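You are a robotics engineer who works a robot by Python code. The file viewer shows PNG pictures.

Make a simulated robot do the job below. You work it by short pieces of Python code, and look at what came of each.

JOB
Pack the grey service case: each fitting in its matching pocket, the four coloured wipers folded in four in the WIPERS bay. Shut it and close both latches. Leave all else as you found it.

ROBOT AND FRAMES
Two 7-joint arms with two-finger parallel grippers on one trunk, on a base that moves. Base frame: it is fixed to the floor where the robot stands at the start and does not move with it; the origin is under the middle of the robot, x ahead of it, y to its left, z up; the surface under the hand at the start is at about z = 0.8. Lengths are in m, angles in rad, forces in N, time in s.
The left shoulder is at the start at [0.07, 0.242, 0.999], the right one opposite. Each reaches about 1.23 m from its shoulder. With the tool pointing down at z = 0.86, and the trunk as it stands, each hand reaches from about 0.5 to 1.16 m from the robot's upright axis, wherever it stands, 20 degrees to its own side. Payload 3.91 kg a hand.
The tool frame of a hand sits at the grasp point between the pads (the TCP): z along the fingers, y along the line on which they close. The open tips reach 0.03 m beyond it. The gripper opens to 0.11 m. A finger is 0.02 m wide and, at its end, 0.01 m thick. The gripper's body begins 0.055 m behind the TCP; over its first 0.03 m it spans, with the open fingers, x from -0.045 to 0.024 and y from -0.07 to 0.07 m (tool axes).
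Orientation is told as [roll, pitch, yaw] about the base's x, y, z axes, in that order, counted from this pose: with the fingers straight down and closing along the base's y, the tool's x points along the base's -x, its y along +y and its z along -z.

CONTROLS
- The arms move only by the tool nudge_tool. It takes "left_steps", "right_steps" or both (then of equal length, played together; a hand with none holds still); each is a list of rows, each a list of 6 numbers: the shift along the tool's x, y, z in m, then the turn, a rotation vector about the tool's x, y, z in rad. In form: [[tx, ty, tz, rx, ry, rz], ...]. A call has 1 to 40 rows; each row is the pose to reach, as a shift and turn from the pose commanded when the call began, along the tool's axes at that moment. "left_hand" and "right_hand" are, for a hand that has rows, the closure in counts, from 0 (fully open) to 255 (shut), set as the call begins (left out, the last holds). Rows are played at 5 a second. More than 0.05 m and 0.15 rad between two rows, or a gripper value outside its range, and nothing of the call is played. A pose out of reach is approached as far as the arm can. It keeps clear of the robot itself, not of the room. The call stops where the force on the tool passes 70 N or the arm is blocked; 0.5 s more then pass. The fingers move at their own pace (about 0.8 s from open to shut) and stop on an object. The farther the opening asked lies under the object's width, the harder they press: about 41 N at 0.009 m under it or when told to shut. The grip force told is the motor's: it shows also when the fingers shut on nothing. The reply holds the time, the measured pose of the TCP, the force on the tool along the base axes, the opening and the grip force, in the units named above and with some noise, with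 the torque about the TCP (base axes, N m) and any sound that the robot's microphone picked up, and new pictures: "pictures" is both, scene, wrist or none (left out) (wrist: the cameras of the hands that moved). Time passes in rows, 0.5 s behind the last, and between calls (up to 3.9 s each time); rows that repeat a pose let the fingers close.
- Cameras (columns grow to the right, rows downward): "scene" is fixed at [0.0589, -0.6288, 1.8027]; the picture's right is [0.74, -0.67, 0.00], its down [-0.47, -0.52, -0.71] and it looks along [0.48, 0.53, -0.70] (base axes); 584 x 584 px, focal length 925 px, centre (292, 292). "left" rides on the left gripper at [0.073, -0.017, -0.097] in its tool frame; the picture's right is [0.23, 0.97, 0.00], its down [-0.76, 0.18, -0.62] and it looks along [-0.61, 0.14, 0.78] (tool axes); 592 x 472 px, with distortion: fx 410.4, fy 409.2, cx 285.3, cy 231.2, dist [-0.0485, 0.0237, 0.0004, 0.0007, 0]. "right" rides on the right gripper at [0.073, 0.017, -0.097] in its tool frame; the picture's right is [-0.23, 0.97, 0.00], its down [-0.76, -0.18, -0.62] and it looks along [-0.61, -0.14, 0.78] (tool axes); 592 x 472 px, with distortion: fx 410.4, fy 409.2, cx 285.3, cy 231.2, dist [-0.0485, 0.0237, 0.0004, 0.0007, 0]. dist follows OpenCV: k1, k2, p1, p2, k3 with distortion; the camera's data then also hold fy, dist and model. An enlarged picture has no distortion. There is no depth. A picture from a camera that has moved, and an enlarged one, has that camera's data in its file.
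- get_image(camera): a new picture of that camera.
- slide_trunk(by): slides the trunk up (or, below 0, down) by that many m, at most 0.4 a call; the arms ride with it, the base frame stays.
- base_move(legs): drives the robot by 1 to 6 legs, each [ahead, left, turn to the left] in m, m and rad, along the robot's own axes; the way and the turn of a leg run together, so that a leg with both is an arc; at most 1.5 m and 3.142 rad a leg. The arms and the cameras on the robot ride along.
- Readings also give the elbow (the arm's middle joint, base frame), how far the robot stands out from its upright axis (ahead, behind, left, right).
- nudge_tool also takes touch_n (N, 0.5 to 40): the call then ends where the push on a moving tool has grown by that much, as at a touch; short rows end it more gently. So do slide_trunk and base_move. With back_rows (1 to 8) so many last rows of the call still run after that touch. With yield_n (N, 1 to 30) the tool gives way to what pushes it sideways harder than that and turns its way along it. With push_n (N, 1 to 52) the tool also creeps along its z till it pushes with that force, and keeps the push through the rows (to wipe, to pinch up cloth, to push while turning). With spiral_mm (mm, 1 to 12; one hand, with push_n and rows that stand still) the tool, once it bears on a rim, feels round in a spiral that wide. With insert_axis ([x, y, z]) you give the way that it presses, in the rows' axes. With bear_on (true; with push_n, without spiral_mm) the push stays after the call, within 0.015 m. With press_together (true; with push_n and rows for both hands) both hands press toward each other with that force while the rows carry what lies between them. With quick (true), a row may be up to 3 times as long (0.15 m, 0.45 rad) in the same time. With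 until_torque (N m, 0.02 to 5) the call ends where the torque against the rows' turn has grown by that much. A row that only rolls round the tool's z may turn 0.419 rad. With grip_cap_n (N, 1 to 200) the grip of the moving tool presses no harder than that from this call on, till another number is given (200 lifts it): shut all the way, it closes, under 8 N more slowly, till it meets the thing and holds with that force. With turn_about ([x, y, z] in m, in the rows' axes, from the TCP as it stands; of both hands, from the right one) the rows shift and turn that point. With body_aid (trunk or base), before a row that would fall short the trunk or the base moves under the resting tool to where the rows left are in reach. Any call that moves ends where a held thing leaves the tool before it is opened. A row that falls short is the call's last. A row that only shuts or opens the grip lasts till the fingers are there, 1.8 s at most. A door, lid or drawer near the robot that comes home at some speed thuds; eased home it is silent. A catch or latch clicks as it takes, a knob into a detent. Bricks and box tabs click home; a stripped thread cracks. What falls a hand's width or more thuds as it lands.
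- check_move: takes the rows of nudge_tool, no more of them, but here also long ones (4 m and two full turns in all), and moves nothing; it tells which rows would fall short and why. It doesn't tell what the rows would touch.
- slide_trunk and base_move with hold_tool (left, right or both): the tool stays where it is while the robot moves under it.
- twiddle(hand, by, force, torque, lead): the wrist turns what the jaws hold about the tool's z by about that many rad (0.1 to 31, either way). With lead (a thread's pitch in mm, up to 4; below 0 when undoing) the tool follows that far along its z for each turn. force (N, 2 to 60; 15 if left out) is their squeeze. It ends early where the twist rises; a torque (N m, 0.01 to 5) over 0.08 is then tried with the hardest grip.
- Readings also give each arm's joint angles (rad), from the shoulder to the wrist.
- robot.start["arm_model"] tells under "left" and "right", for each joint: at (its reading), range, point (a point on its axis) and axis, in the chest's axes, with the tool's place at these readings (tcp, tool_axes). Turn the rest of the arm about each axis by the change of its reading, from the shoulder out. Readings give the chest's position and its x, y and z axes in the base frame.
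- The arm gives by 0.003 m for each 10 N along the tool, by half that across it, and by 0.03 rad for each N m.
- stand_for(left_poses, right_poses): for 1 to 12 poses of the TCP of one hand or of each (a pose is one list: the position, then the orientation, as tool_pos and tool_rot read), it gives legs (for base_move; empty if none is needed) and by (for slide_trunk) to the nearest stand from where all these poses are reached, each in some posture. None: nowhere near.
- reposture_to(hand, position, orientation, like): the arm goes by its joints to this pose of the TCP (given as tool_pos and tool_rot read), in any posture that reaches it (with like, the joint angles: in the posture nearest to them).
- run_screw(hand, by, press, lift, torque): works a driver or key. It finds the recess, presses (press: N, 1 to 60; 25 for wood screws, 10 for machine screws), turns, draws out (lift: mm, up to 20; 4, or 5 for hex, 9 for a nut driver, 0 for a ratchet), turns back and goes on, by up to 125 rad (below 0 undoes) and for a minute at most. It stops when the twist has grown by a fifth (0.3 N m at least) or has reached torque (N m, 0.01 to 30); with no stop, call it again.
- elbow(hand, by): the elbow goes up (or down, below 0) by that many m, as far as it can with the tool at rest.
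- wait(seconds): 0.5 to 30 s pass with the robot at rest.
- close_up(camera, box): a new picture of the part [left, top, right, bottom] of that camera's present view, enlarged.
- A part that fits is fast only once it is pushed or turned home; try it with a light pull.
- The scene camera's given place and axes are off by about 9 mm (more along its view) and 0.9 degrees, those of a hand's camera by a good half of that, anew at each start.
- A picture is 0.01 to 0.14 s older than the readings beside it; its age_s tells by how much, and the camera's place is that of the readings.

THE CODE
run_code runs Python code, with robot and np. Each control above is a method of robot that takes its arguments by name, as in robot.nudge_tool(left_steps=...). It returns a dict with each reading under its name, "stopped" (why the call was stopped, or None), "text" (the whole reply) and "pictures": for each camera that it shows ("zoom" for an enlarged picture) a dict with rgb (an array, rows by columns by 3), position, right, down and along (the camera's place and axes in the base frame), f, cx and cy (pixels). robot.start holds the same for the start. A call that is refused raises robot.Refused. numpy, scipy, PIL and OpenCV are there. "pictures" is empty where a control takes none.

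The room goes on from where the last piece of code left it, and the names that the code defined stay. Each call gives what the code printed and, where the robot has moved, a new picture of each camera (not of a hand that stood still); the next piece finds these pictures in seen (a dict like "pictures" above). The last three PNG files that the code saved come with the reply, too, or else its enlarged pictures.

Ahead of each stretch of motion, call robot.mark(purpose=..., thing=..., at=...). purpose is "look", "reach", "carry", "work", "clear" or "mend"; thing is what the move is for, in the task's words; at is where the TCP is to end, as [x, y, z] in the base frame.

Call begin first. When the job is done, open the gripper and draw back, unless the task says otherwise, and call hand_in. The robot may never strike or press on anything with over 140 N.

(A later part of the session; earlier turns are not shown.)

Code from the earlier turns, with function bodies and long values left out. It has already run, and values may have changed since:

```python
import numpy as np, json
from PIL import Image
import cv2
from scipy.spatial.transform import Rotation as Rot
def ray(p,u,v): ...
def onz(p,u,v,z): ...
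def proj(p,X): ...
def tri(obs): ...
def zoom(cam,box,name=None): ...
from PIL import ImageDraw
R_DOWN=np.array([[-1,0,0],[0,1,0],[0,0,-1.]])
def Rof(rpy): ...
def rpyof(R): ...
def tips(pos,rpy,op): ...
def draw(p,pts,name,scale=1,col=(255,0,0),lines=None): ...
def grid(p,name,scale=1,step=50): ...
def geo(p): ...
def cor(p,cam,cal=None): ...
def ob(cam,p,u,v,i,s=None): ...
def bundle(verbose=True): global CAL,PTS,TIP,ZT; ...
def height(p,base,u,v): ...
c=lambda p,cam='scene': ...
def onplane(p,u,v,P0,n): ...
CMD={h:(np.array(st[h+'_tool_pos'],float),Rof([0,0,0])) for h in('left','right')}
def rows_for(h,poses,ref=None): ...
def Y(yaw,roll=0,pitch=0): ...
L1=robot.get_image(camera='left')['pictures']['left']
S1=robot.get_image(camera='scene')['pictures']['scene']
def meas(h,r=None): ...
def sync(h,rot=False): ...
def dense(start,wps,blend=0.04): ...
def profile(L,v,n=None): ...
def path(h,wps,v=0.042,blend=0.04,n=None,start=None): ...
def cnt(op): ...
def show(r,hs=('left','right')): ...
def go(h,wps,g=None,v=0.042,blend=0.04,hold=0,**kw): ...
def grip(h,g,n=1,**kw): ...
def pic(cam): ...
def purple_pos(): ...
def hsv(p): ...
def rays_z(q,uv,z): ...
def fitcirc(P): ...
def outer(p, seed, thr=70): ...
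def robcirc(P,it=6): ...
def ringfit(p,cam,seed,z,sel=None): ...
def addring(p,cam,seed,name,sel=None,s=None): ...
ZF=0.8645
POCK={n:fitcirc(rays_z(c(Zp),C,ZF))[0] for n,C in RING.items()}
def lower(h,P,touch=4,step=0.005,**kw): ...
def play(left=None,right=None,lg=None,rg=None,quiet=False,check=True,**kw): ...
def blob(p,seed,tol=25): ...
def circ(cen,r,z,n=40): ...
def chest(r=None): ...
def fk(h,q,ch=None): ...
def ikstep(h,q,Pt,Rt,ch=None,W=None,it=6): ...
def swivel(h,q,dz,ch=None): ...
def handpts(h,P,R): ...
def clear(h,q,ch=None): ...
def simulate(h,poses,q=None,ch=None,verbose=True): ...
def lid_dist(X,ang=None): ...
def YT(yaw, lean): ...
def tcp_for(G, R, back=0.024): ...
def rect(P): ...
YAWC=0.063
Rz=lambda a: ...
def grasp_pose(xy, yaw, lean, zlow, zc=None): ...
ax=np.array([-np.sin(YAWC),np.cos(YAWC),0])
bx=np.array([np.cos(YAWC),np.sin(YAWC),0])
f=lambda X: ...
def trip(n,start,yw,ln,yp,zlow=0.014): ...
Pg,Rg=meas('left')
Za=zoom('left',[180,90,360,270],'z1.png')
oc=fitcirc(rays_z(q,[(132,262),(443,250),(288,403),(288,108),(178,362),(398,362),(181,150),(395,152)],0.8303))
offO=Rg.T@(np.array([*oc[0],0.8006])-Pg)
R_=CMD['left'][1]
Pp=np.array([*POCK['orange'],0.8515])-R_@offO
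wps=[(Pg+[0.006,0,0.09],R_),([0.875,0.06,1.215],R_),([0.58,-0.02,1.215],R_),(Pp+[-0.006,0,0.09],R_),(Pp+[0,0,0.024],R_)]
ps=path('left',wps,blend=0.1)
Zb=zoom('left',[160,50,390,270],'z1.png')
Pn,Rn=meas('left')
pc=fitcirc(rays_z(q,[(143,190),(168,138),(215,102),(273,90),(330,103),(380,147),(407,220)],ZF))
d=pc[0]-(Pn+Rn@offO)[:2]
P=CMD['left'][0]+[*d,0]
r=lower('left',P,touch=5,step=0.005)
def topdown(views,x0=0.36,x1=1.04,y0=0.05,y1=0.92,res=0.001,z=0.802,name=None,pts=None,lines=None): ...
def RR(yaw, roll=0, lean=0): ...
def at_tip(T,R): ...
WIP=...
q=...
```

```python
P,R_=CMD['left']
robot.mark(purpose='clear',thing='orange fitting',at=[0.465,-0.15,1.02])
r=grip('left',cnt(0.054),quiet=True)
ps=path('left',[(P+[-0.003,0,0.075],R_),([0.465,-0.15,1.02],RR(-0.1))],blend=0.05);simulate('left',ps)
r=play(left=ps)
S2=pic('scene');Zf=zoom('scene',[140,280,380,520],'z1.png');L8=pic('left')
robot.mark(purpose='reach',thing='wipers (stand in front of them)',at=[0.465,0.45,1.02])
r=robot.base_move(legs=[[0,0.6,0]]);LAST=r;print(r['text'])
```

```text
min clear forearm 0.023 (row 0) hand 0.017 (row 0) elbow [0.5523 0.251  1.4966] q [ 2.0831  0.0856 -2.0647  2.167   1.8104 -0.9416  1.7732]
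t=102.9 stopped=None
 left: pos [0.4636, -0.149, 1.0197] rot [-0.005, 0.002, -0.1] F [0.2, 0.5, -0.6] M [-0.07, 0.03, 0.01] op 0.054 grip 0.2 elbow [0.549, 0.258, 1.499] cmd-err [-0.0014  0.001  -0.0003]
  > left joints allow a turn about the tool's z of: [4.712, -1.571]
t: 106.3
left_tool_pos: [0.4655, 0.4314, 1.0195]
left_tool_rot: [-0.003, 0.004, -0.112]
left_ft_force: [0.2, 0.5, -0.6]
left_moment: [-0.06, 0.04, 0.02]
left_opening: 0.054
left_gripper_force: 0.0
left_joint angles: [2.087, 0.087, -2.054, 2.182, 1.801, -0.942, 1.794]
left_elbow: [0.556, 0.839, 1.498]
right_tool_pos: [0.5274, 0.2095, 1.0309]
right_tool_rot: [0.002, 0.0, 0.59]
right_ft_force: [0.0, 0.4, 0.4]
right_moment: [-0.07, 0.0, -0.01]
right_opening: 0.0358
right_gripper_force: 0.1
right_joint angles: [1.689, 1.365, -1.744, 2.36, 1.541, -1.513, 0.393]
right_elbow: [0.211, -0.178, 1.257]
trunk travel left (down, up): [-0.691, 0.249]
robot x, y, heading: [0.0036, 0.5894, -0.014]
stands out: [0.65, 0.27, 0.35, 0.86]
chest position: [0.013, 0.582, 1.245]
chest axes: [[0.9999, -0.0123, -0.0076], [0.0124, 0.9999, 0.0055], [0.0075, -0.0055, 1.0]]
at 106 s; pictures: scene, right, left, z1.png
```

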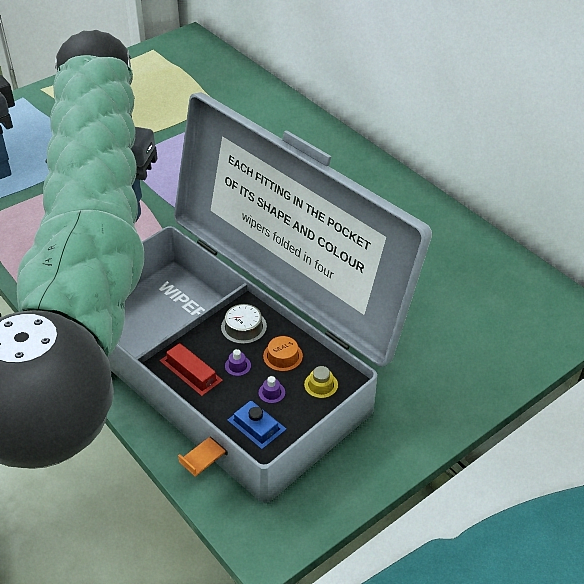

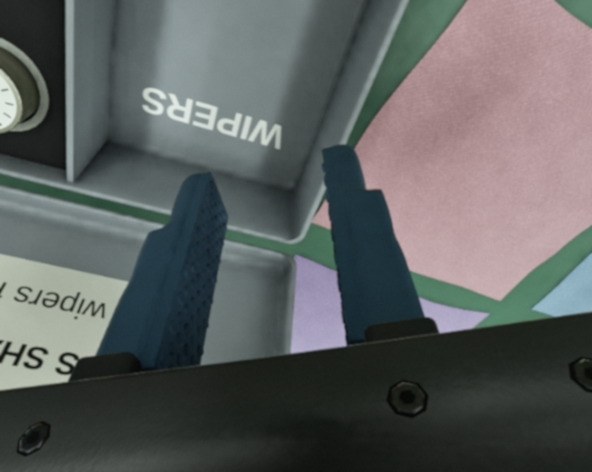

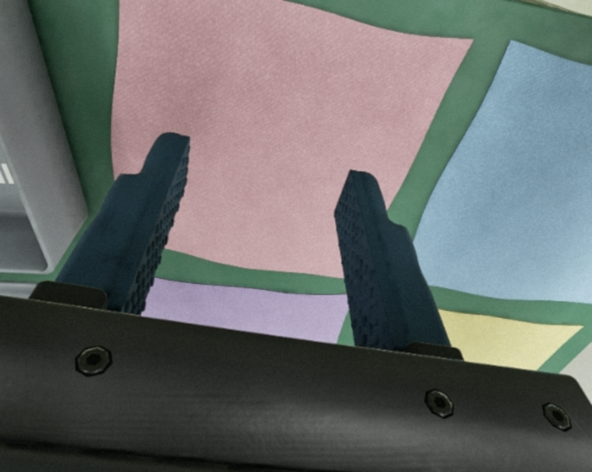

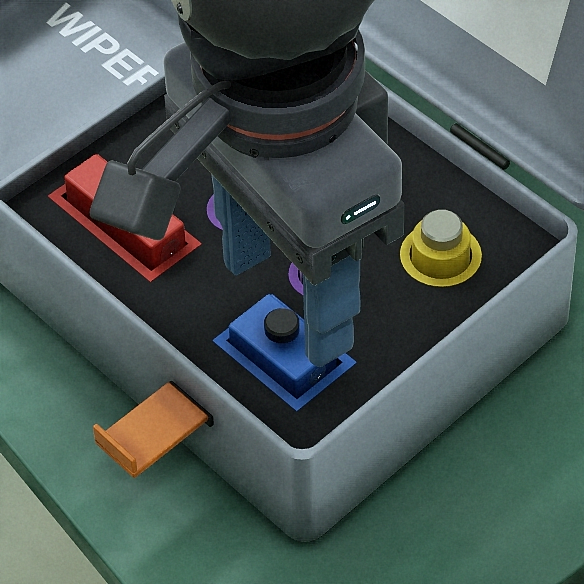

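```python
g=robot.get_image(camera='left');print(g['text']);L9=g['pictures']['left'];R9=pic('right');print(geo(L9)['position'],seen['left']['position'])
q=c(L9,'left');print('pinkFL',onz(q,473,39,.802),'blueFR',onz(q,511,40,.802),'yelFL',onz(q,583,326,.802),PTS['yelFL'])
q=c(R9,'right');print('pinkBL',onz(q,499,301,.802),PTS['pinkBL'],'purFL',onz(q,489,314,.802),PTS['purFL'],'bluBR',onz(q,533,308,.802),PTS['bluBR'])
_=topdown([(L9,'left')],x1=0.8,name='z1.png');_=topdown([(R9,'right')],x1=0.8,name='z2.png')
```

```text
taken
[0.3907 0.4227 1.1164] [0.3907 0.4227 1.1164]
pinkFL [0.446  0.5715 0.802 ] blueFR [0.4431 0.5992 0.802 ] yelFL [0.7436 0.8376 0.802 ] [0.7438 0.8391 0.8016]
pinkBL [0.6993 0.544  0.802 ] [0.6963 0.5427 0.8016] purFL [0.7222 0.5478 0.802 ] [0.7189 0.5457 0.8017] bluBR [0.695  0.5905 0.802 ] [0.695  0.5874 0.8015]
at 106 s; pictures: z1.png, z2.png
```

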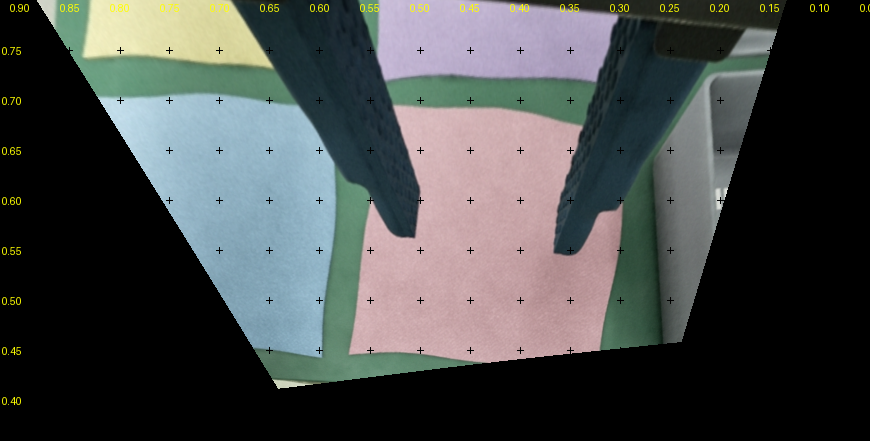

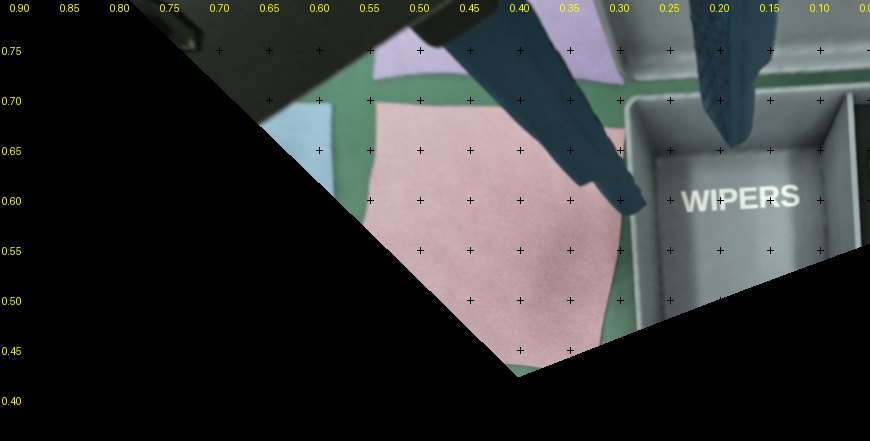

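```python
sync('left',rot=True);sync('right',rot=True)
def spheres(h,P,R,pts=None):
    s=1 if h=='right' else -1
    L=[(x,y,-0.075,0.025) for x in(-0.022,0.002) for y in(-.035,0,.035)]+[(-0.005,0,-0.125,0.045),(0,0,-0.19,0.048),(0.078,s*0.018,-0.102,0.024),(0.05,s*0.012,-0.125,0.018)]+[(0,y,z,0.014) for y in(-.035,.035) for z in(-.03,0,.02)]
    L=np.array(L);C=P+L[:,:3]@R.T;r=L[:,3]
    if pts is not None:
        t=np.linspace(0,1,12)[:,None];C=np.r_[C,pts[3]*(1-t)+pts[5]*t];r=np.r_[r,np.full(12,0.045)]
    return C,r
def sim2(pl,pr,ql=None,qr=None,verbose=True):
    q={'left':np.array(LAST['left_joint angles'] if ql is None else ql),'right':np.array(LAST['right_joint angles'] if qr is None else qr)};out=[]
    n=len(pl or pr);pl=pl or [CMD['left']]*n;pr=pr or [CMD['right']]*n
    for a,b in zip(pl,pr):
        S={};cl=[]
        for h,(P,R) in(('left',a),('right',b)):
            q[h]=ikstep(h,q[h],np.array(P),R);S[h]=spheres(h,np.array(P),R,fk(h,q[h])[2]);cl.append((lid_dist(S[h][0])-S[h][1]).min())
        D=np.linalg.norm(S['left'][0][:,None]-S['right'][0][None],axis=2)-S['left'][1][:,None]-S['right'][1][None]
        out.append([D.min(),*cl])
    out=np.array(out)
    if verbose: print('hands %.3f(%d) lidL %.3f(%d) lidR %.3f(%d)'%tuple(x for k in range(3) for x in(out[:,k].min(),out[:,k].argmin())),'rows',n,np.round(q['left'],2),np.round(q['right'],2))
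    return q['left'],q['right']
def path2(wl,wr,v=0.042,blend=0.05):
    n=max(len(path('left',wl,v,blend)),len(path('right',wr,v,blend)))
    return path('left',wl,v,blend,n),path('right',wr,v,blend,n)
yw=-0.11;Tn=np.array([0.468,0.443,0.8025]);Tf=np.array([0.664,0.420,0.8025]);up=np.array([0,0,1.])
wl=[at_tip(Tn+0.006*up,RR(yw))]
wr=[([0.60,0.335,1.01],RR(0.45)),at_tip(Tf+0.09*up+[0,-0.01,0],RR(0.05)),at_tip(Tf+0.006*up,RR(yw))]
pl,pr=path2(wl,wr);sim2(pl,pr)
print(robot.check_move(left_steps=rows_for('left',pl),right_steps=rows_for('right',pr))['text'])
```

```text
hands 0.038(6) lidL 0.187(10) lidR 0.042(10) rows 11 [ 1.87 -0.03 -2.29  2.09  1.48 -0.79  1.95] [ 1.43  0.78 -1.83  1.97  1.33 -1.29  1.34]
every row is in reach
at 106 s; pictures: scene
```

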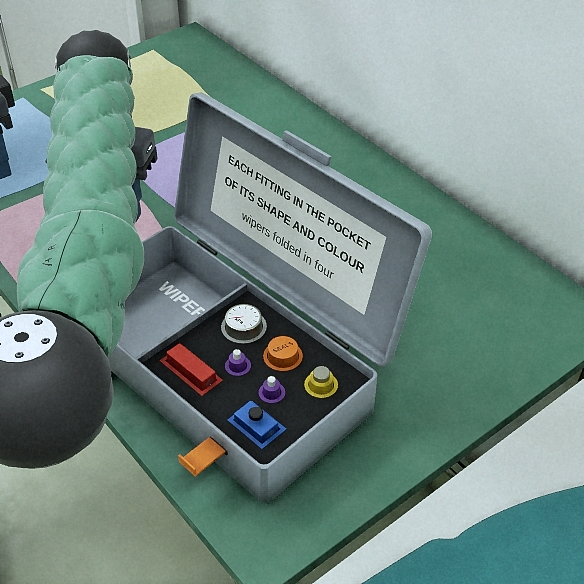

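```python
robot.mark(purpose='reach',thing='pink wiper',at=[0.468,0.443,0.832])
r=play(left=pl,right=pr,lg=cnt(0.06),rg=cnt(0.06))
sync('left');sync('right')
r=play(left=[CMD['left']]*5,right=[CMD['right']]*5,push_n=8,bear_on=True)
```

```text
t=109.1 stopped=None
 left: pos [0.4684, 0.4443, 0.8388] rot [-0.002, 0.004, -0.112] F [0.0, 0.3, -0.6] M [-0.04, 0.01, 0.02] op 0.0601 grip 0.1 elbow [0.598, 0.777, 1.385] cmd-err [0.0004 0.0013 0.0003]
 right: pos [0.6639, 0.4209, 0.8391] rot [-0.002, 0.002, -0.112] F [0.2, 0.2, 0.5] M [-0.03, 0.03, 0.0] op 0.0599 grip 0.1 elbow [0.467, -0.018, 1.176] cmd-err [-0.0001  0.0009  0.0006]
  > left joints allow a turn about the tool's z of: [4.887, -1.047]
  > right joints allow a turn about the tool's z of: [1.745, -4.363]
t=110.2 stopped=None
 left: pos [0.4684, 0.444, 0.8314] rot [0.0, 0.002, -0.113] F [2.2, -0.4, 7.6] M [0.0, 0.01, 0.01] op 0.0601 grip 0.0 elbow [0.6, 0.775, 1.378] cmd-err [0. 0. 0.]
 right: pos [0.6638, 0.4205, 0.8319] rot [0.0, 0.0, -0.112] F [-0.8, 0.2, 9.2] M [-0.04, -0.03, 0.0] op 0.0599 grip 0.1 elbow [0.467, -0.017, 1.172] cmd-err [0. 0. 0.]
  > left_mean force: [0.64, 0.24, 1.82]
  > left_still pressing with: 8
  > right_mean force: [-0.03, 0.18, 2.71]
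  > right_still pressing with: 8
  > left joints allow a turn about the tool's z of: [4.887, -1.047]
  > right joints allow a turn about the tool's z of: [1.745, -4.363]
at 110 s; pictures: scene, right, left
```

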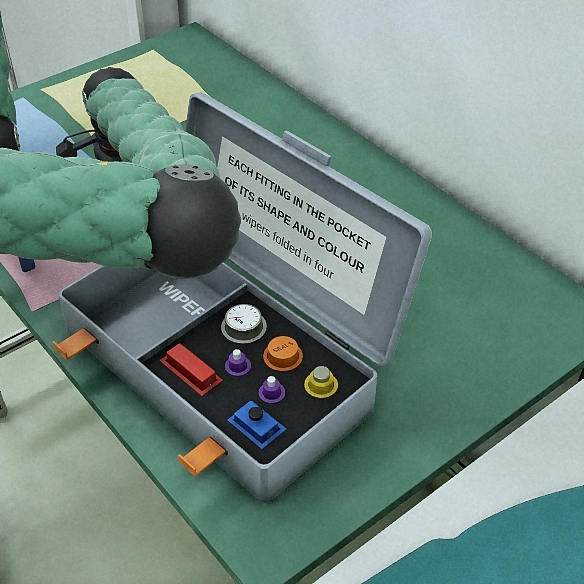

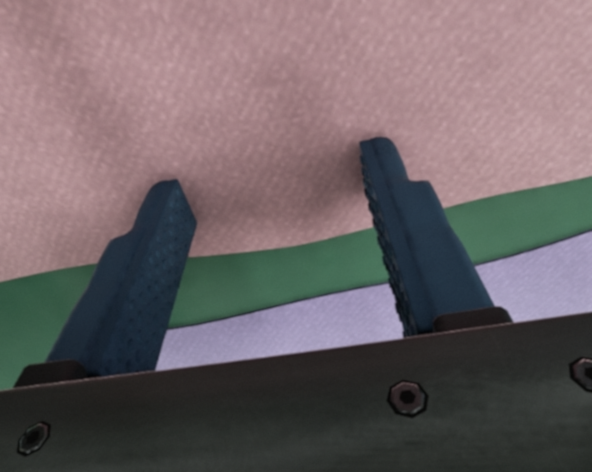

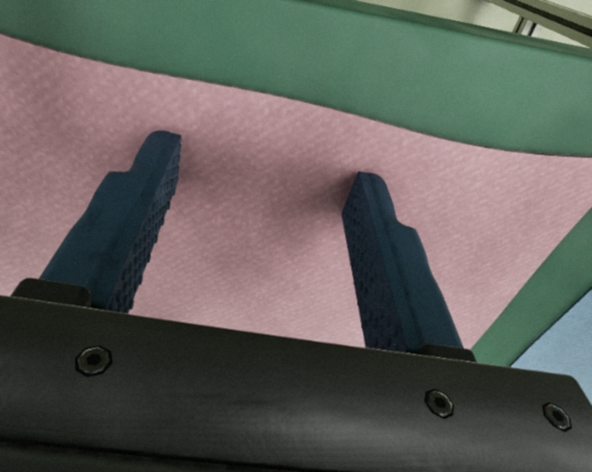

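```python
robot.mark(purpose='work',thing='pink wiper (pinch its middle line)',at=[0.468,0.443,0.832])
r=play(left=[CMD['left']]*5,right=[CMD['right']]*5,lg=255,rg=255,push_n=8)
```

```text
t=116.3 stopped=None
 left: pos [0.4692, 0.4436, 0.8315] rot [-0.004, -0.003, -0.11] F [1.0, 0.1, 7.2] M [-0.04, 0.03, 0.02] op 0.0034 grip 7.0 elbow [0.6, 0.776, 1.377] cmd-err [0. 0. 0.]
 right: pos [0.6641, 0.4212, 0.8319] rot [0.0, 0.0, -0.113] F [-2.3, -0.1, 9.9] M [-0.08, 0.0, -0.01] op 0.0029 grip 5.3 elbow [0.467, -0.017, 1.17] cmd-err [0. 0. 0.]
  > left_mean force: [0.82, 0.47, 8.19]
  > right_mean force: [-1.98, 0.19, 7.87]
  > left joints allow a turn about the tool's z of: [4.887, -1.047]
  > right joints allow a turn about the tool's z of: [1.745, -4.363]
at 116 s; pictures: scene, right, left
```

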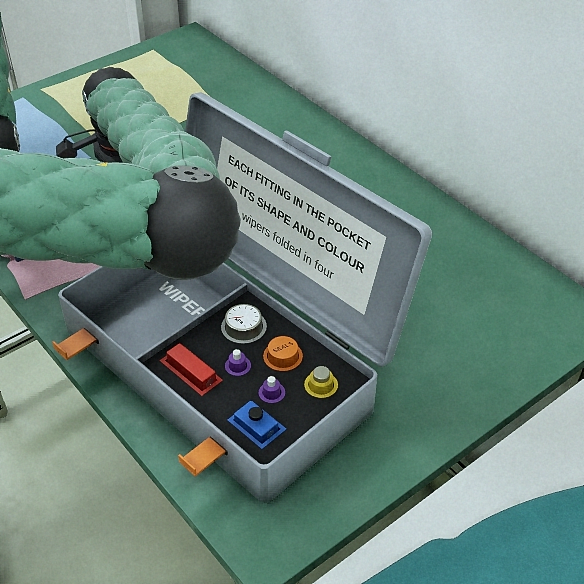

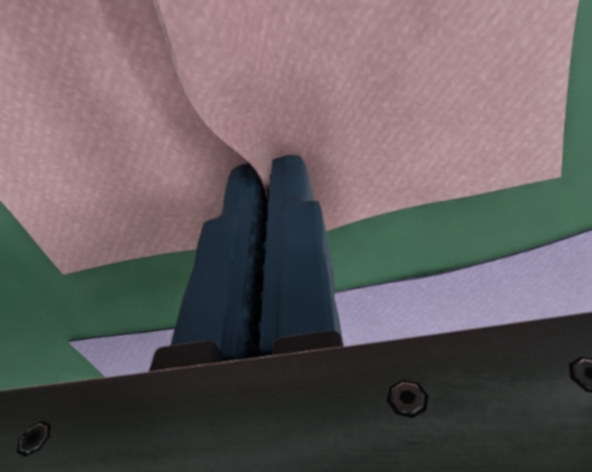

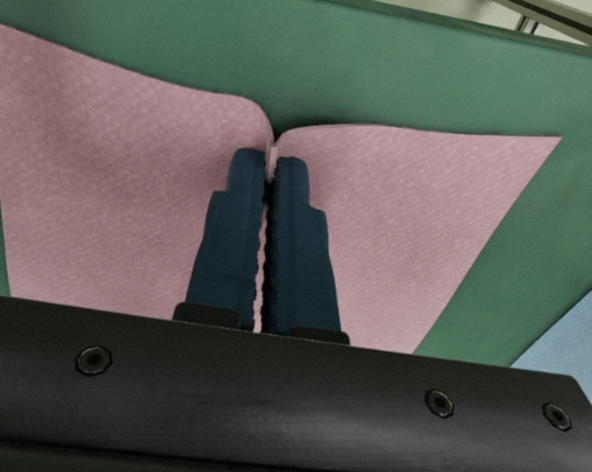

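```python
Za=zoom('left',[190,80,350,240],'z1.png');Zb=zoom('right',[140,0,380,240],'z2.png')
a=np.array([np.cos(yw),np.sin(yw),0]);b=np.array([-np.sin(yw),np.cos(yw),0])
robot.mark(purpose='work',thing='pink wiper (first fold)',at=list(map(float,Tn+0.13*b+0.035*up)))
w=lambda T:[at_tip(T+0.08*up-0.005*b,RR(yw)),at_tip(T+0.145*up-0.025*b,RR(yw))]
pl,pr=path2(w(Tn),w(Tf),v=0.025);sim2(pl,pr)
r=play(left=pl,right=pr)
```

```text
hands 0.048(0) lidL 0.186(0) lidR 0.042(0) rows 9 [ 2.03  0.03 -2.1   2.14  1.74 -0.91  1.82] [ 1.56  0.87 -1.72  2.07  1.49 -1.44  1.31]
t=119.2 stopped=None
 left: pos [0.4636, 0.4191, 0.9747] rot [-0.002, -0.002, -0.108] F [0.3, 0.4, -0.9] M [-0.05, 0.03, 0.01] op 0.0034 grip 7.7 elbow [0.569, 0.805, 1.472] cmd-err [-0.0017  0.0009 -0.0028]
 right: pos [0.6613, 0.3961, 0.9738] rot [0.0, 0.002, -0.112] F [0.1, 0.3, 0.3] M [-0.04, 0.02, 0.0] op 0.0029 grip 5.1 elbow [0.442, -0.05, 1.236] cmd-err [ 0.      0.0009 -0.0037]
  > left joints allow a turn about the tool's z of: [4.712, -1.396]
  > right joints allow a turn about the tool's z of: [1.571, -4.189]
at 120 s; pictures: scene, right, left, z1.png, z2.png
```

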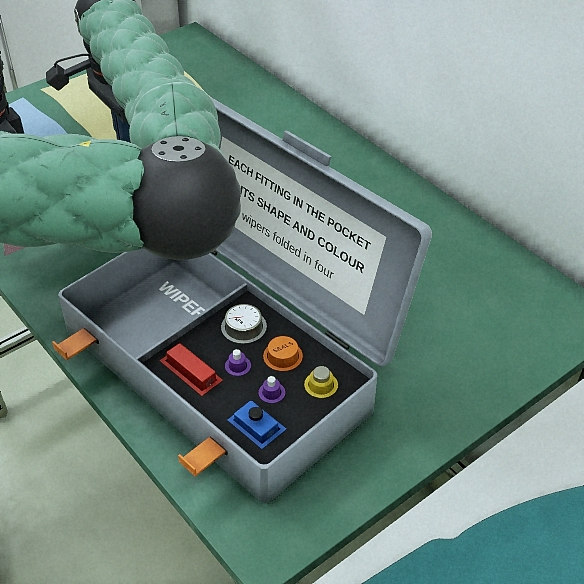

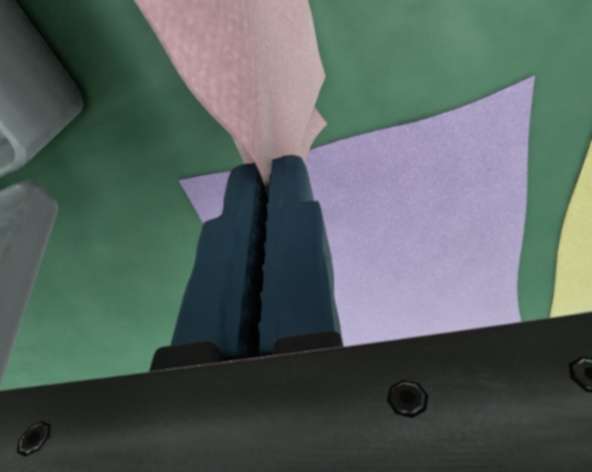

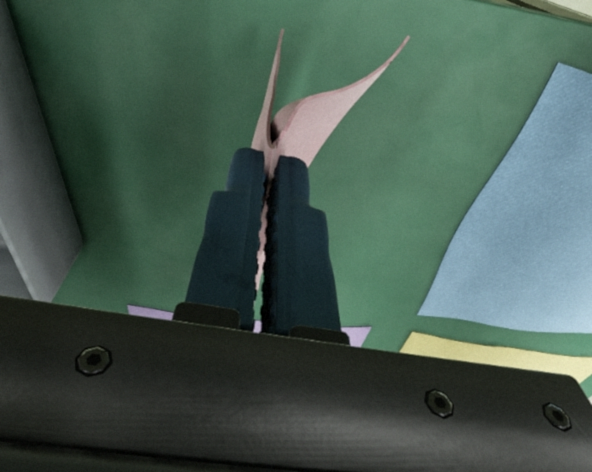

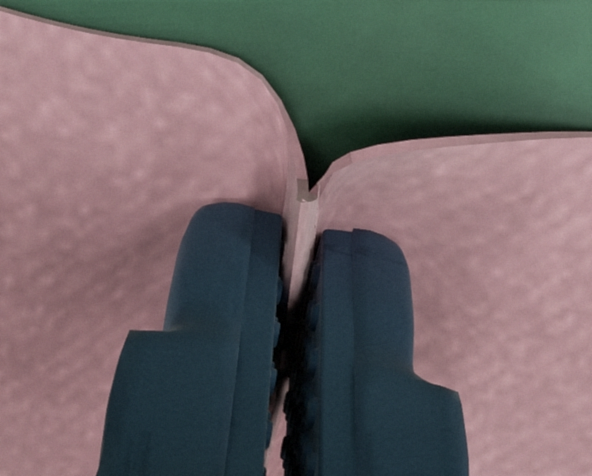

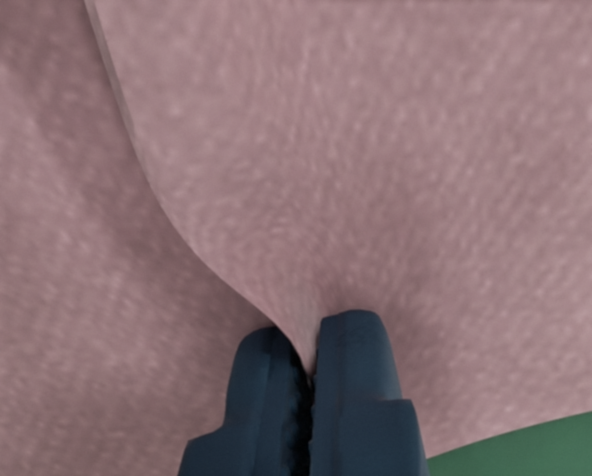

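```python
La=pic('left');Ra=pic('right');
ls=[np.linspace(T,T-0.14*up,8) for T in(meas('left')[0]-0.03*up-0.028*a,meas('right')[0]-0.03*up+0.028*a)]
Za=zoom('right',[110,0,390,224]);draw(c(Za,'right'),ls[1],'z1.png',1)
Zb=zoom('left',[190,0,440,200]);draw(c(Zb,'left'),ls[0],'z2.png',1)
Zc=zoom('scene',[0,60,220,280],'z3.png')
print(ls[0][[0,-1]],ls[1][[0,-1]])
for z in(0.83,0.85): print(onz(c(La,'left'),409,37,z),onz(c(La,'left'),283,29,z),onz(c(Ra,'right'),325,77,z),onz(c(Ra,'right'),327,123,z))
```

```text
[[0.4358 0.4222 0.9447]
 [0.4358 0.4222 0.8047]] [[0.6891 0.393  0.9438]
 [0.6891 0.393  0.8038]]
[0.4352 0.4906 0.83  ] [0.4396 0.4212 0.83  ] [0.6689 0.4212 0.83  ] [0.6958 0.4147 0.83  ]
[0.4312 0.4845 0.85  ] [0.4353 0.4209 0.85  ] [0.6624 0.4216 0.85  ] [0.6871 0.4156 0.85  ]
at 120 s; pictures: z1.png, z2.png, z3.png
```

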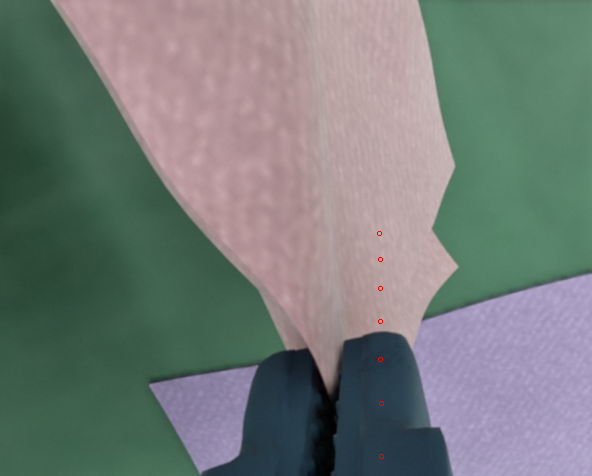

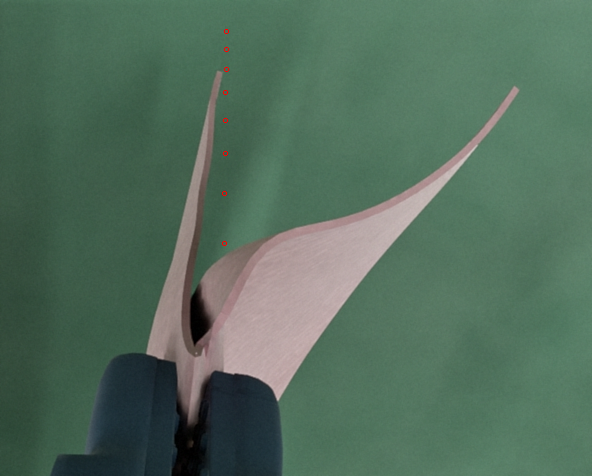

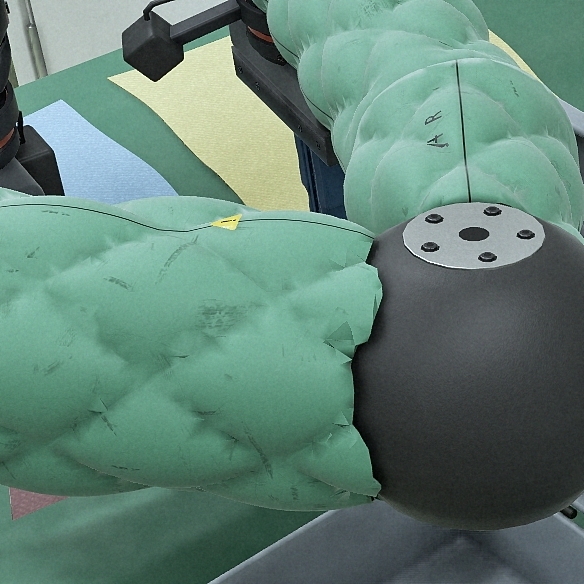

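```python
def lay(T,b,yw,s,end=0.0,roll=0.25,lean=0):
    # s=-1: sweep toward -b. offsets along b from the pinch line
    f=lambda o,h,r:at_tip(T+(end-s*o)*b+h*up,RR(yw,s*r,lean))
    return [f(0.125,0.103,0),f(0.07,0.075,roll*.3),f(0.025,0.036,roll*.75),f(0,0.010,roll)]
w=lambda T:[at_tip(T+0.145*up+0.12*b,RR(yw)),at_tip(T+0.125*up+0.16*b,RR(yw))]+lay(T,b,yw,-1)
pl,pr=path2(w(Tn),w(Tf),v=0.024,blend=0.025);sim2(pl,pr)
```

```text
hands 0.049(18) lidL 0.173(18) lidR 0.028(18) rows 19 [ 1.87 -0.14 -2.27  2.01  1.66 -1.02  1.88] [ 1.34  0.89 -1.73  2.    1.37 -1.1   1.23]
at 120 s; pictures: none, as the robot has not moved
```

```python
robot.mark(purpose='work',thing='pink wiper (lay it down folded in two)',at=list(map(float,pl[-1][0])))
r=play(left=pl,right=pr)
```

```text
t=124.0 stopped=None
 left: pos [0.4661, 0.4369, 0.8391] rot [0.246, -0.002, -0.11] F [0.3, 0.7, -0.5] M [-0.06, 0.02, 0.02] op 0.0034 grip 7.9 elbow [0.598, 0.737, 1.364] cmd-err [-0.0011  0.0013 -0.0025]
 right: pos [0.6634, 0.4131, 0.8378] rot [0.243, -0.002, -0.114] F [0.3, 0.8, 0.6] M [-0.12, 0.07, -0.02] op 0.0029 grip 5.0 elbow [0.423, -0.057, 1.157] cmd-err [ 0.0002  0.0005 -0.0038]
  > left joints allow a turn about the tool's z of: [4.887, -1.047]
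  > right joints allow a turn about the tool's z of: [1.745, -4.189]
at 124 s; pictures: scene, right, left
```

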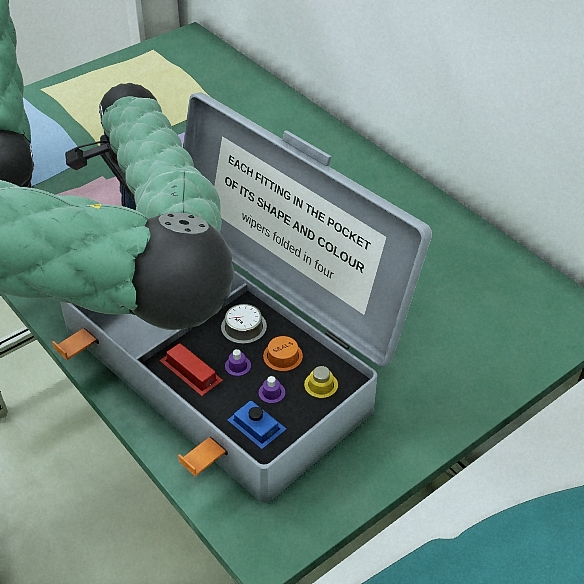

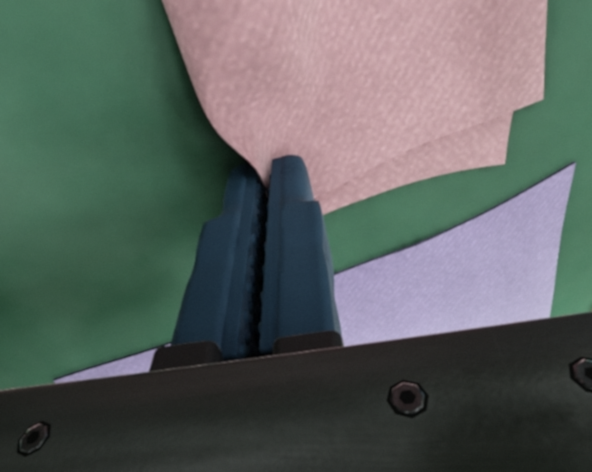

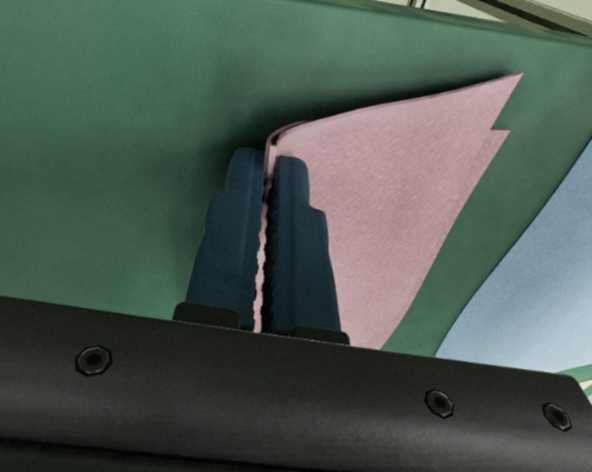

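```python
La=seen['left'];Ra=seen['right']
print([onz(c(La,'left'),*uv,0.804) for uv in[(523,73),(510,130)]],[onz(c(Ra,'right'),*uv,0.804) for uv in[(543,100),(505,165)]])
sync('left',rot=True);sync('right',rot=True)
robot.mark(purpose='clear',thing='pink wiper',at=[0.56,0.47,0.99])
r=play(left=[CMD['left']],right=[CMD['right']],lg=cnt(0.03),rg=cnt(0.03),quiet=True)
Pl,Rl=CMD['left'];Pr_,Rr_=CMD['right']
wl=[(Pl+0.05*up-0.012*b,Rl),(Pl+0.13*up+0.05*b,RR(yw)),([0.48,0.70,1.02],RR(-0.04))]
wr=[(Pr_+0.05*up-0.012*b,Rr_),(Pr_+0.11*up+[-0.01,0,0],RR(0.4)),([0.565,0.455,0.99],RR(yw+np.pi/2))]
pl,pr=path2(wl,wr,blend=0.03);sim2(pl,pr)
```

```text
[array([0.4285, 0.5398, 0.804 ]), array([0.452 , 0.5472, 0.804 ])] [array([0.6807, 0.5272, 0.804 ]), array([0.703 , 0.5111, 0.804 ])]
hands 0.044(3) lidL 0.175(0) lidR 0.029(0) rows 17 [ 2.15  0.66 -2.29  2.46  1.62 -1.02  1.59] [ 1.6   0.81 -1.75  2.27  1.48 -1.44 -0.01]
at 125 s; pictures: scene, right, left
```

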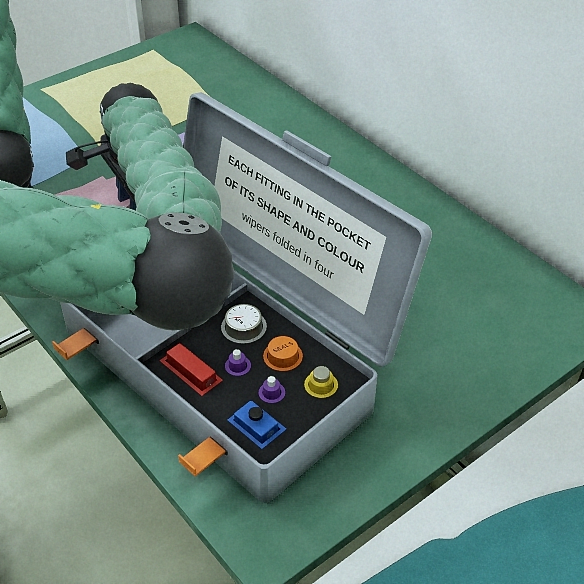

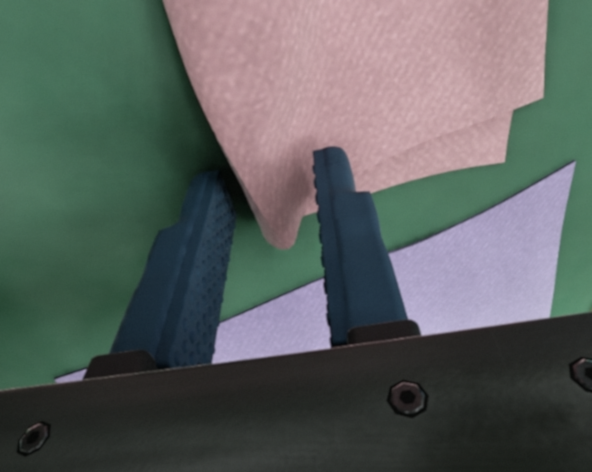

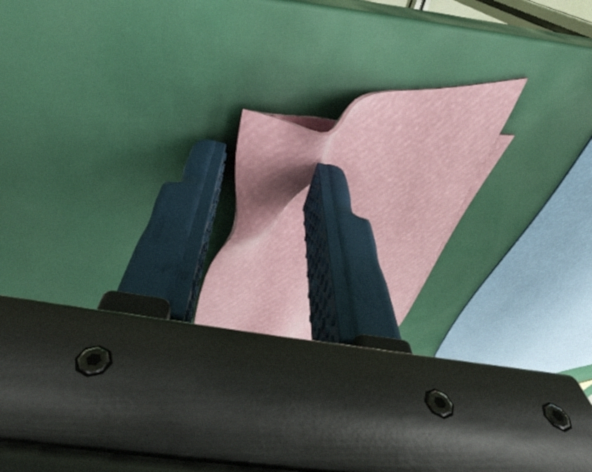

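```python
wl=[(Pl+0.05*up-0.005*b,Rl),(Pl+0.13*up+0.08*b,RR(yw)),([0.52,0.72,1.02],RR(-0.04))]
wr=[(Pr_+0.05*up-0.005*b,Rr_),(Pr_+0.11*up+[-0.01,0,0],RR(0.4)),([0.565,0.455,0.99],RR(yw+np.pi/2))]
pl,pr=path2(wl,wr,blend=0.03);sim2(pl,pr)
r=play(left=pl,right=pr)
La=pic('left');Ra=pic('right')
_=topdown([(Ra,'right')],x0=0.38,x1=0.76,y0=0.3,y1=0.68,res=0.0005,z=0.805,name='z1.png')
```

```text
hands 0.045(3) lidL 0.176(0) lidR 0.030(0) rows 17 [ 2.16  0.7  -2.31  2.39  1.65 -1.03  1.47] [ 1.6   0.81 -1.76  2.27  1.48 -1.44 -0.01]
t=129.1 stopped=None
 left: pos [0.5202, 0.7198, 1.02] rot [0.0, 0.002, -0.038] F [0.0, 0.4, -0.6] M [-0.05, -0.01, 0.01] op 0.0302 grip 0.1 elbow [0.458, 1.174, 1.42] cmd-err [ 0.0002 -0.0002  0.    ]
 right: pos [0.5656, 0.4538, 0.9906] rot [0.002, -0.009, 1.463] F [0.3, 0.5, 0.0] M [-0.07, 0.05, 0.0] op 0.03 grip 0.0 elbow [0.458, -0.033, 1.256] cmd-err [ 0.0006 -0.0012  0.0006]
  > left joints allow a turn about the tool's z of: [4.363, -1.571]
  > right joints allow a turn about the tool's z of: [2.967, -2.967]
at 129 s; pictures: scene, right, left, z1.png
```

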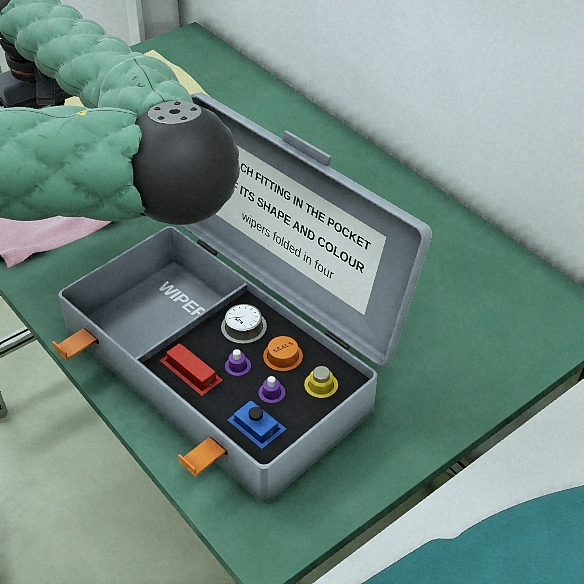

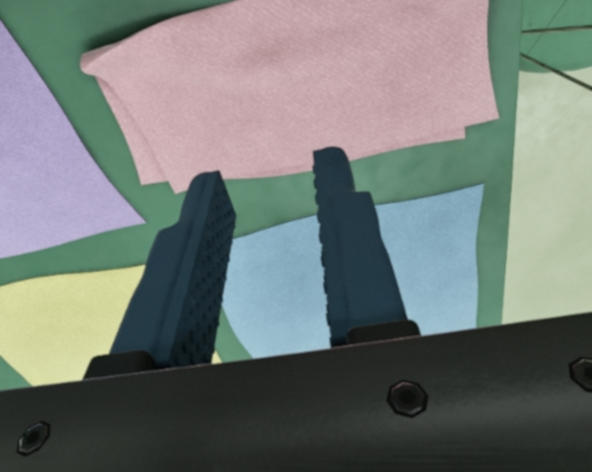

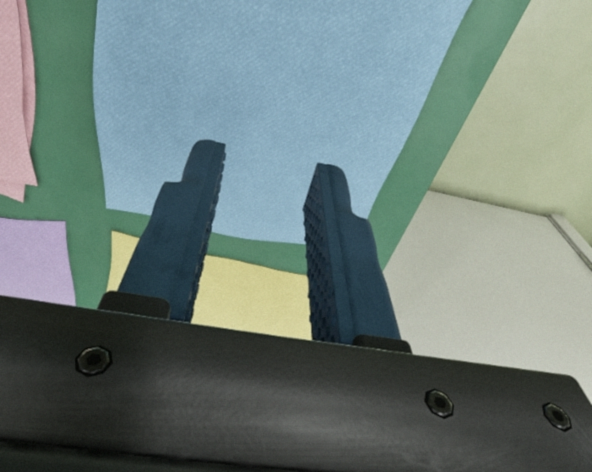

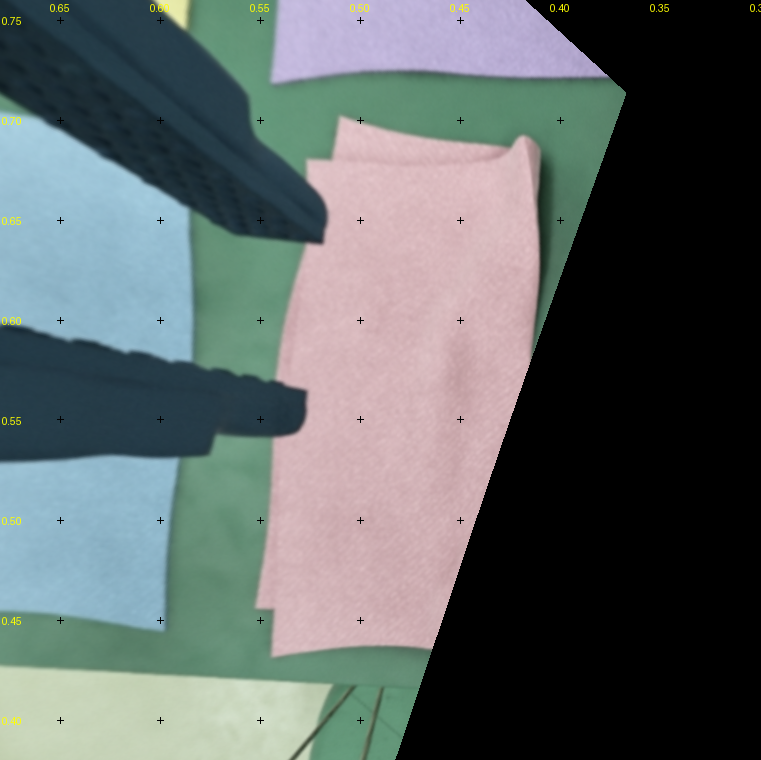

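```python
Za=zoom('scene',[0,170,140,310],'z1.png');Zb=zoom('right',[60,0,260,200],'z2.png')
q=c(Za);print([onz(q,*uv,0.804) for uv in[(35,403),(250,330),(530,255)]])
```

```text
[array([0.4421, 0.4316, 0.804 ]), array([0.5236, 0.4132, 0.804 ]), array([0.6281, 0.3781, 0.804 ])]
at 129 s; pictures: z1.png, z2.png
```

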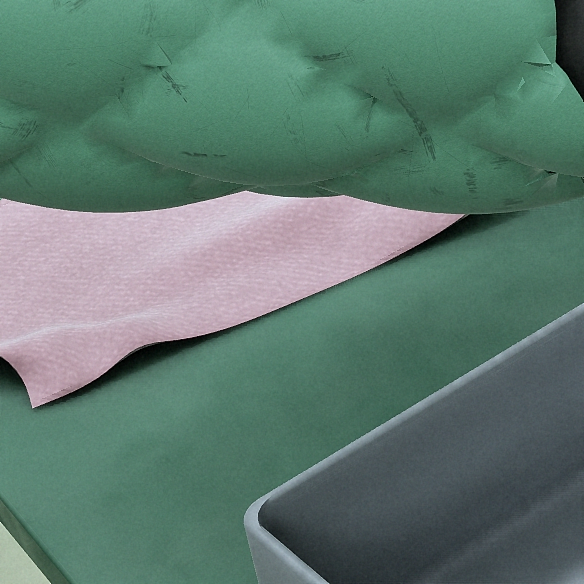

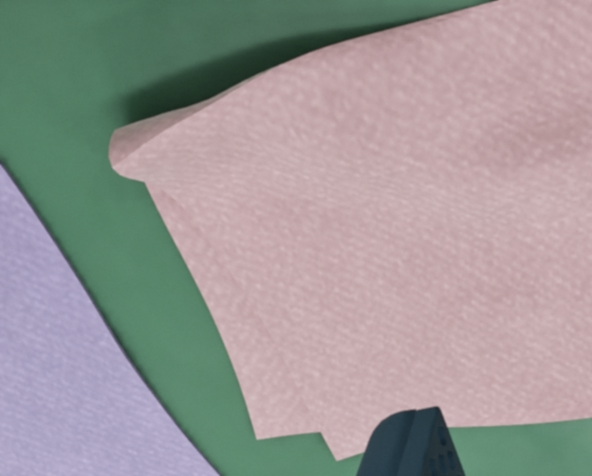

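```python
sync('right',rot=True);y2=yw+np.pi/2;T2=np.array([0.567,0.464,0.8045])
robot.mark(purpose='reach',thing='pink wiper (middle of the strip)',at=[0.567,0.464,0.834])
r=go('right',[at_tip(T2+0.007*up,RR(y2))],g=cnt(0.07),v=0.035)
sync('right')
r=play(right=[CMD['right']]*5,push_n=10,bear_on=True)
Rb=pic('right');Image.fromarray(Rb['rgb']).save('z1.png')
robot.mark(purpose='work',thing='pink wiper (pinch for the second fold)',at=[0.567,0.464,0.834])
r=play(right=[CMD['right']]*5,rg=255,push_n=10)
Za=zoom('right',[150,40,400,240],'z2.png');Zb=zoom('scene',[0,170,140,310],'z3.png')
```

```text
t=130.9 stopped=None
 right: pos [0.5664, 0.4634, 0.8412] rot [0.002, 0.0, 1.463] F [0.1, 0.3, 0.3] M [-0.04, 0.0, 0.0] op 0.0699 grip 0.0 elbow [0.474, -0.01, 1.177] cmd-err [-0.0006 -0.0006 -0.0003]
  > right joints allow a turn about the tool's z of: [3.142, -3.142]
t=132.1 stopped=None
 right: pos [0.5668, 0.4633, 0.8321] rot [0.0, 0.0, 1.463] F [0.3, 0.0, 10.4] M [-0.09, 0.08, -0.03] op 0.0699 grip 0.1 elbow [0.474, -0.009, 1.171] cmd-err [0. 0. 0.]
  > left_mean force: [0.11, 0.44, -0.46]
  > right_mean force: [0.26, 0.24, 3.2]
  > right_still pressing with: 10
  > right joints allow a turn about the tool's z of: [3.142, -3.142]
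t=134.9 stopped=None
 right: pos [0.5672, 0.4636, 0.8324] rot [-0.005, 0.007, 1.461] F [-0.5, -0.9, 12.2] M [-0.1, 0.0, 0.0] op 0.0076 grip 34.0 elbow [0.475, -0.007, 1.171] cmd-err [0. 0. 0.]
  > left_mean force: [0.14, 0.44, -0.34]
  > right_mean force: [0.61, -0.2, 9.97]
  > right joints allow a turn about the tool's z of: [3.142, -3.142]
at 135 s; pictures: scene, right, z1.png, z2.png, z3.png
```

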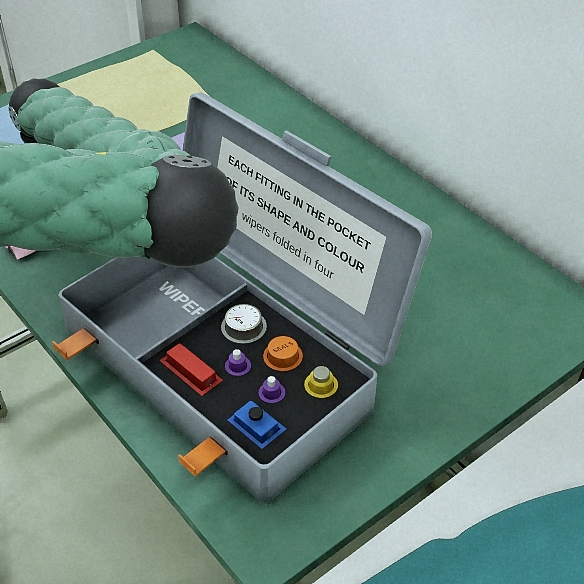

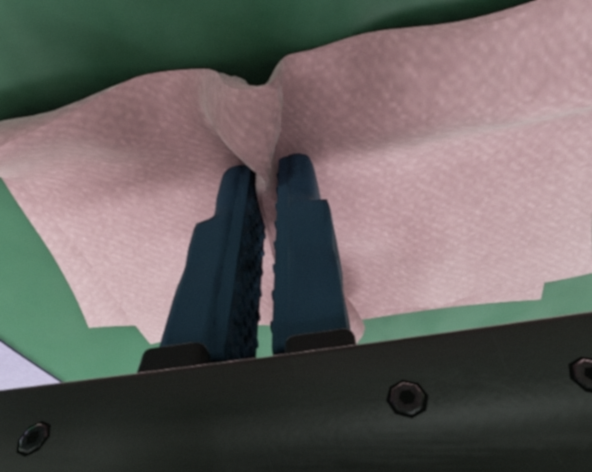

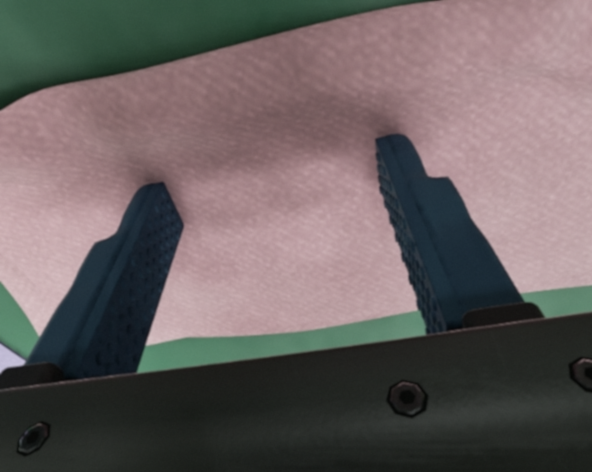

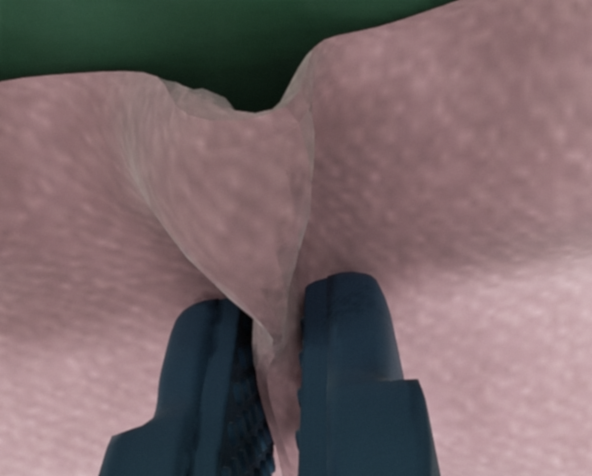

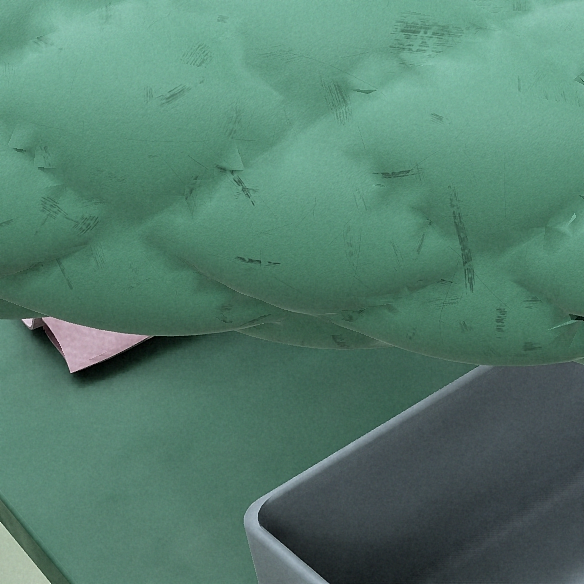

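```python
BAY=np.array([0.5425,0.176,0.805]);yb2=YAWC+np.pi/2
def bay(u,v,h): return BAY+bx*u+ax*v+up*h
robot.mark(purpose='carry',thing='pink wiper',at=list(map(float,bay(-0.047,-0.012,0.045))))
sync('right',rot=True)
wr=[at_tip(T2+0.215*up,RR(y2)),at_tip(bay(0.025,-0.012,0.215),RR(yb2))]
pr=path('right',wr,v=0.03,blend=0.05);sim2(None,pr)
r=play(right=pr)
Za=zoom('scene',[60,100,300,340],'z1.png')
```

```text
hands 0.145(6) lidL 0.414(0) lidR 0.067(13) rows 19 [ 2.04  0.75 -2.18  2.38  1.62 -1.14  1.49] [ 1.7   1.37 -1.72  2.23  1.57 -1.53 -0.8 ]
t=139.6 stopped=None
 right: pos [0.5681, 0.1641, 1.045] rot [0.004, 0.002, 1.63] F [0.2, 0.7, -0.1] M [-0.1, 0.03, -0.02] op 0.0034 grip 17.6 elbow [0.2, -0.181, 1.254] cmd-err [-0.0001 -0.0015 -0.005 ]
  > right joints allow a turn about the tool's z of: [3.665, -2.094]
at 140 s; pictures: scene, right, z1.png
```

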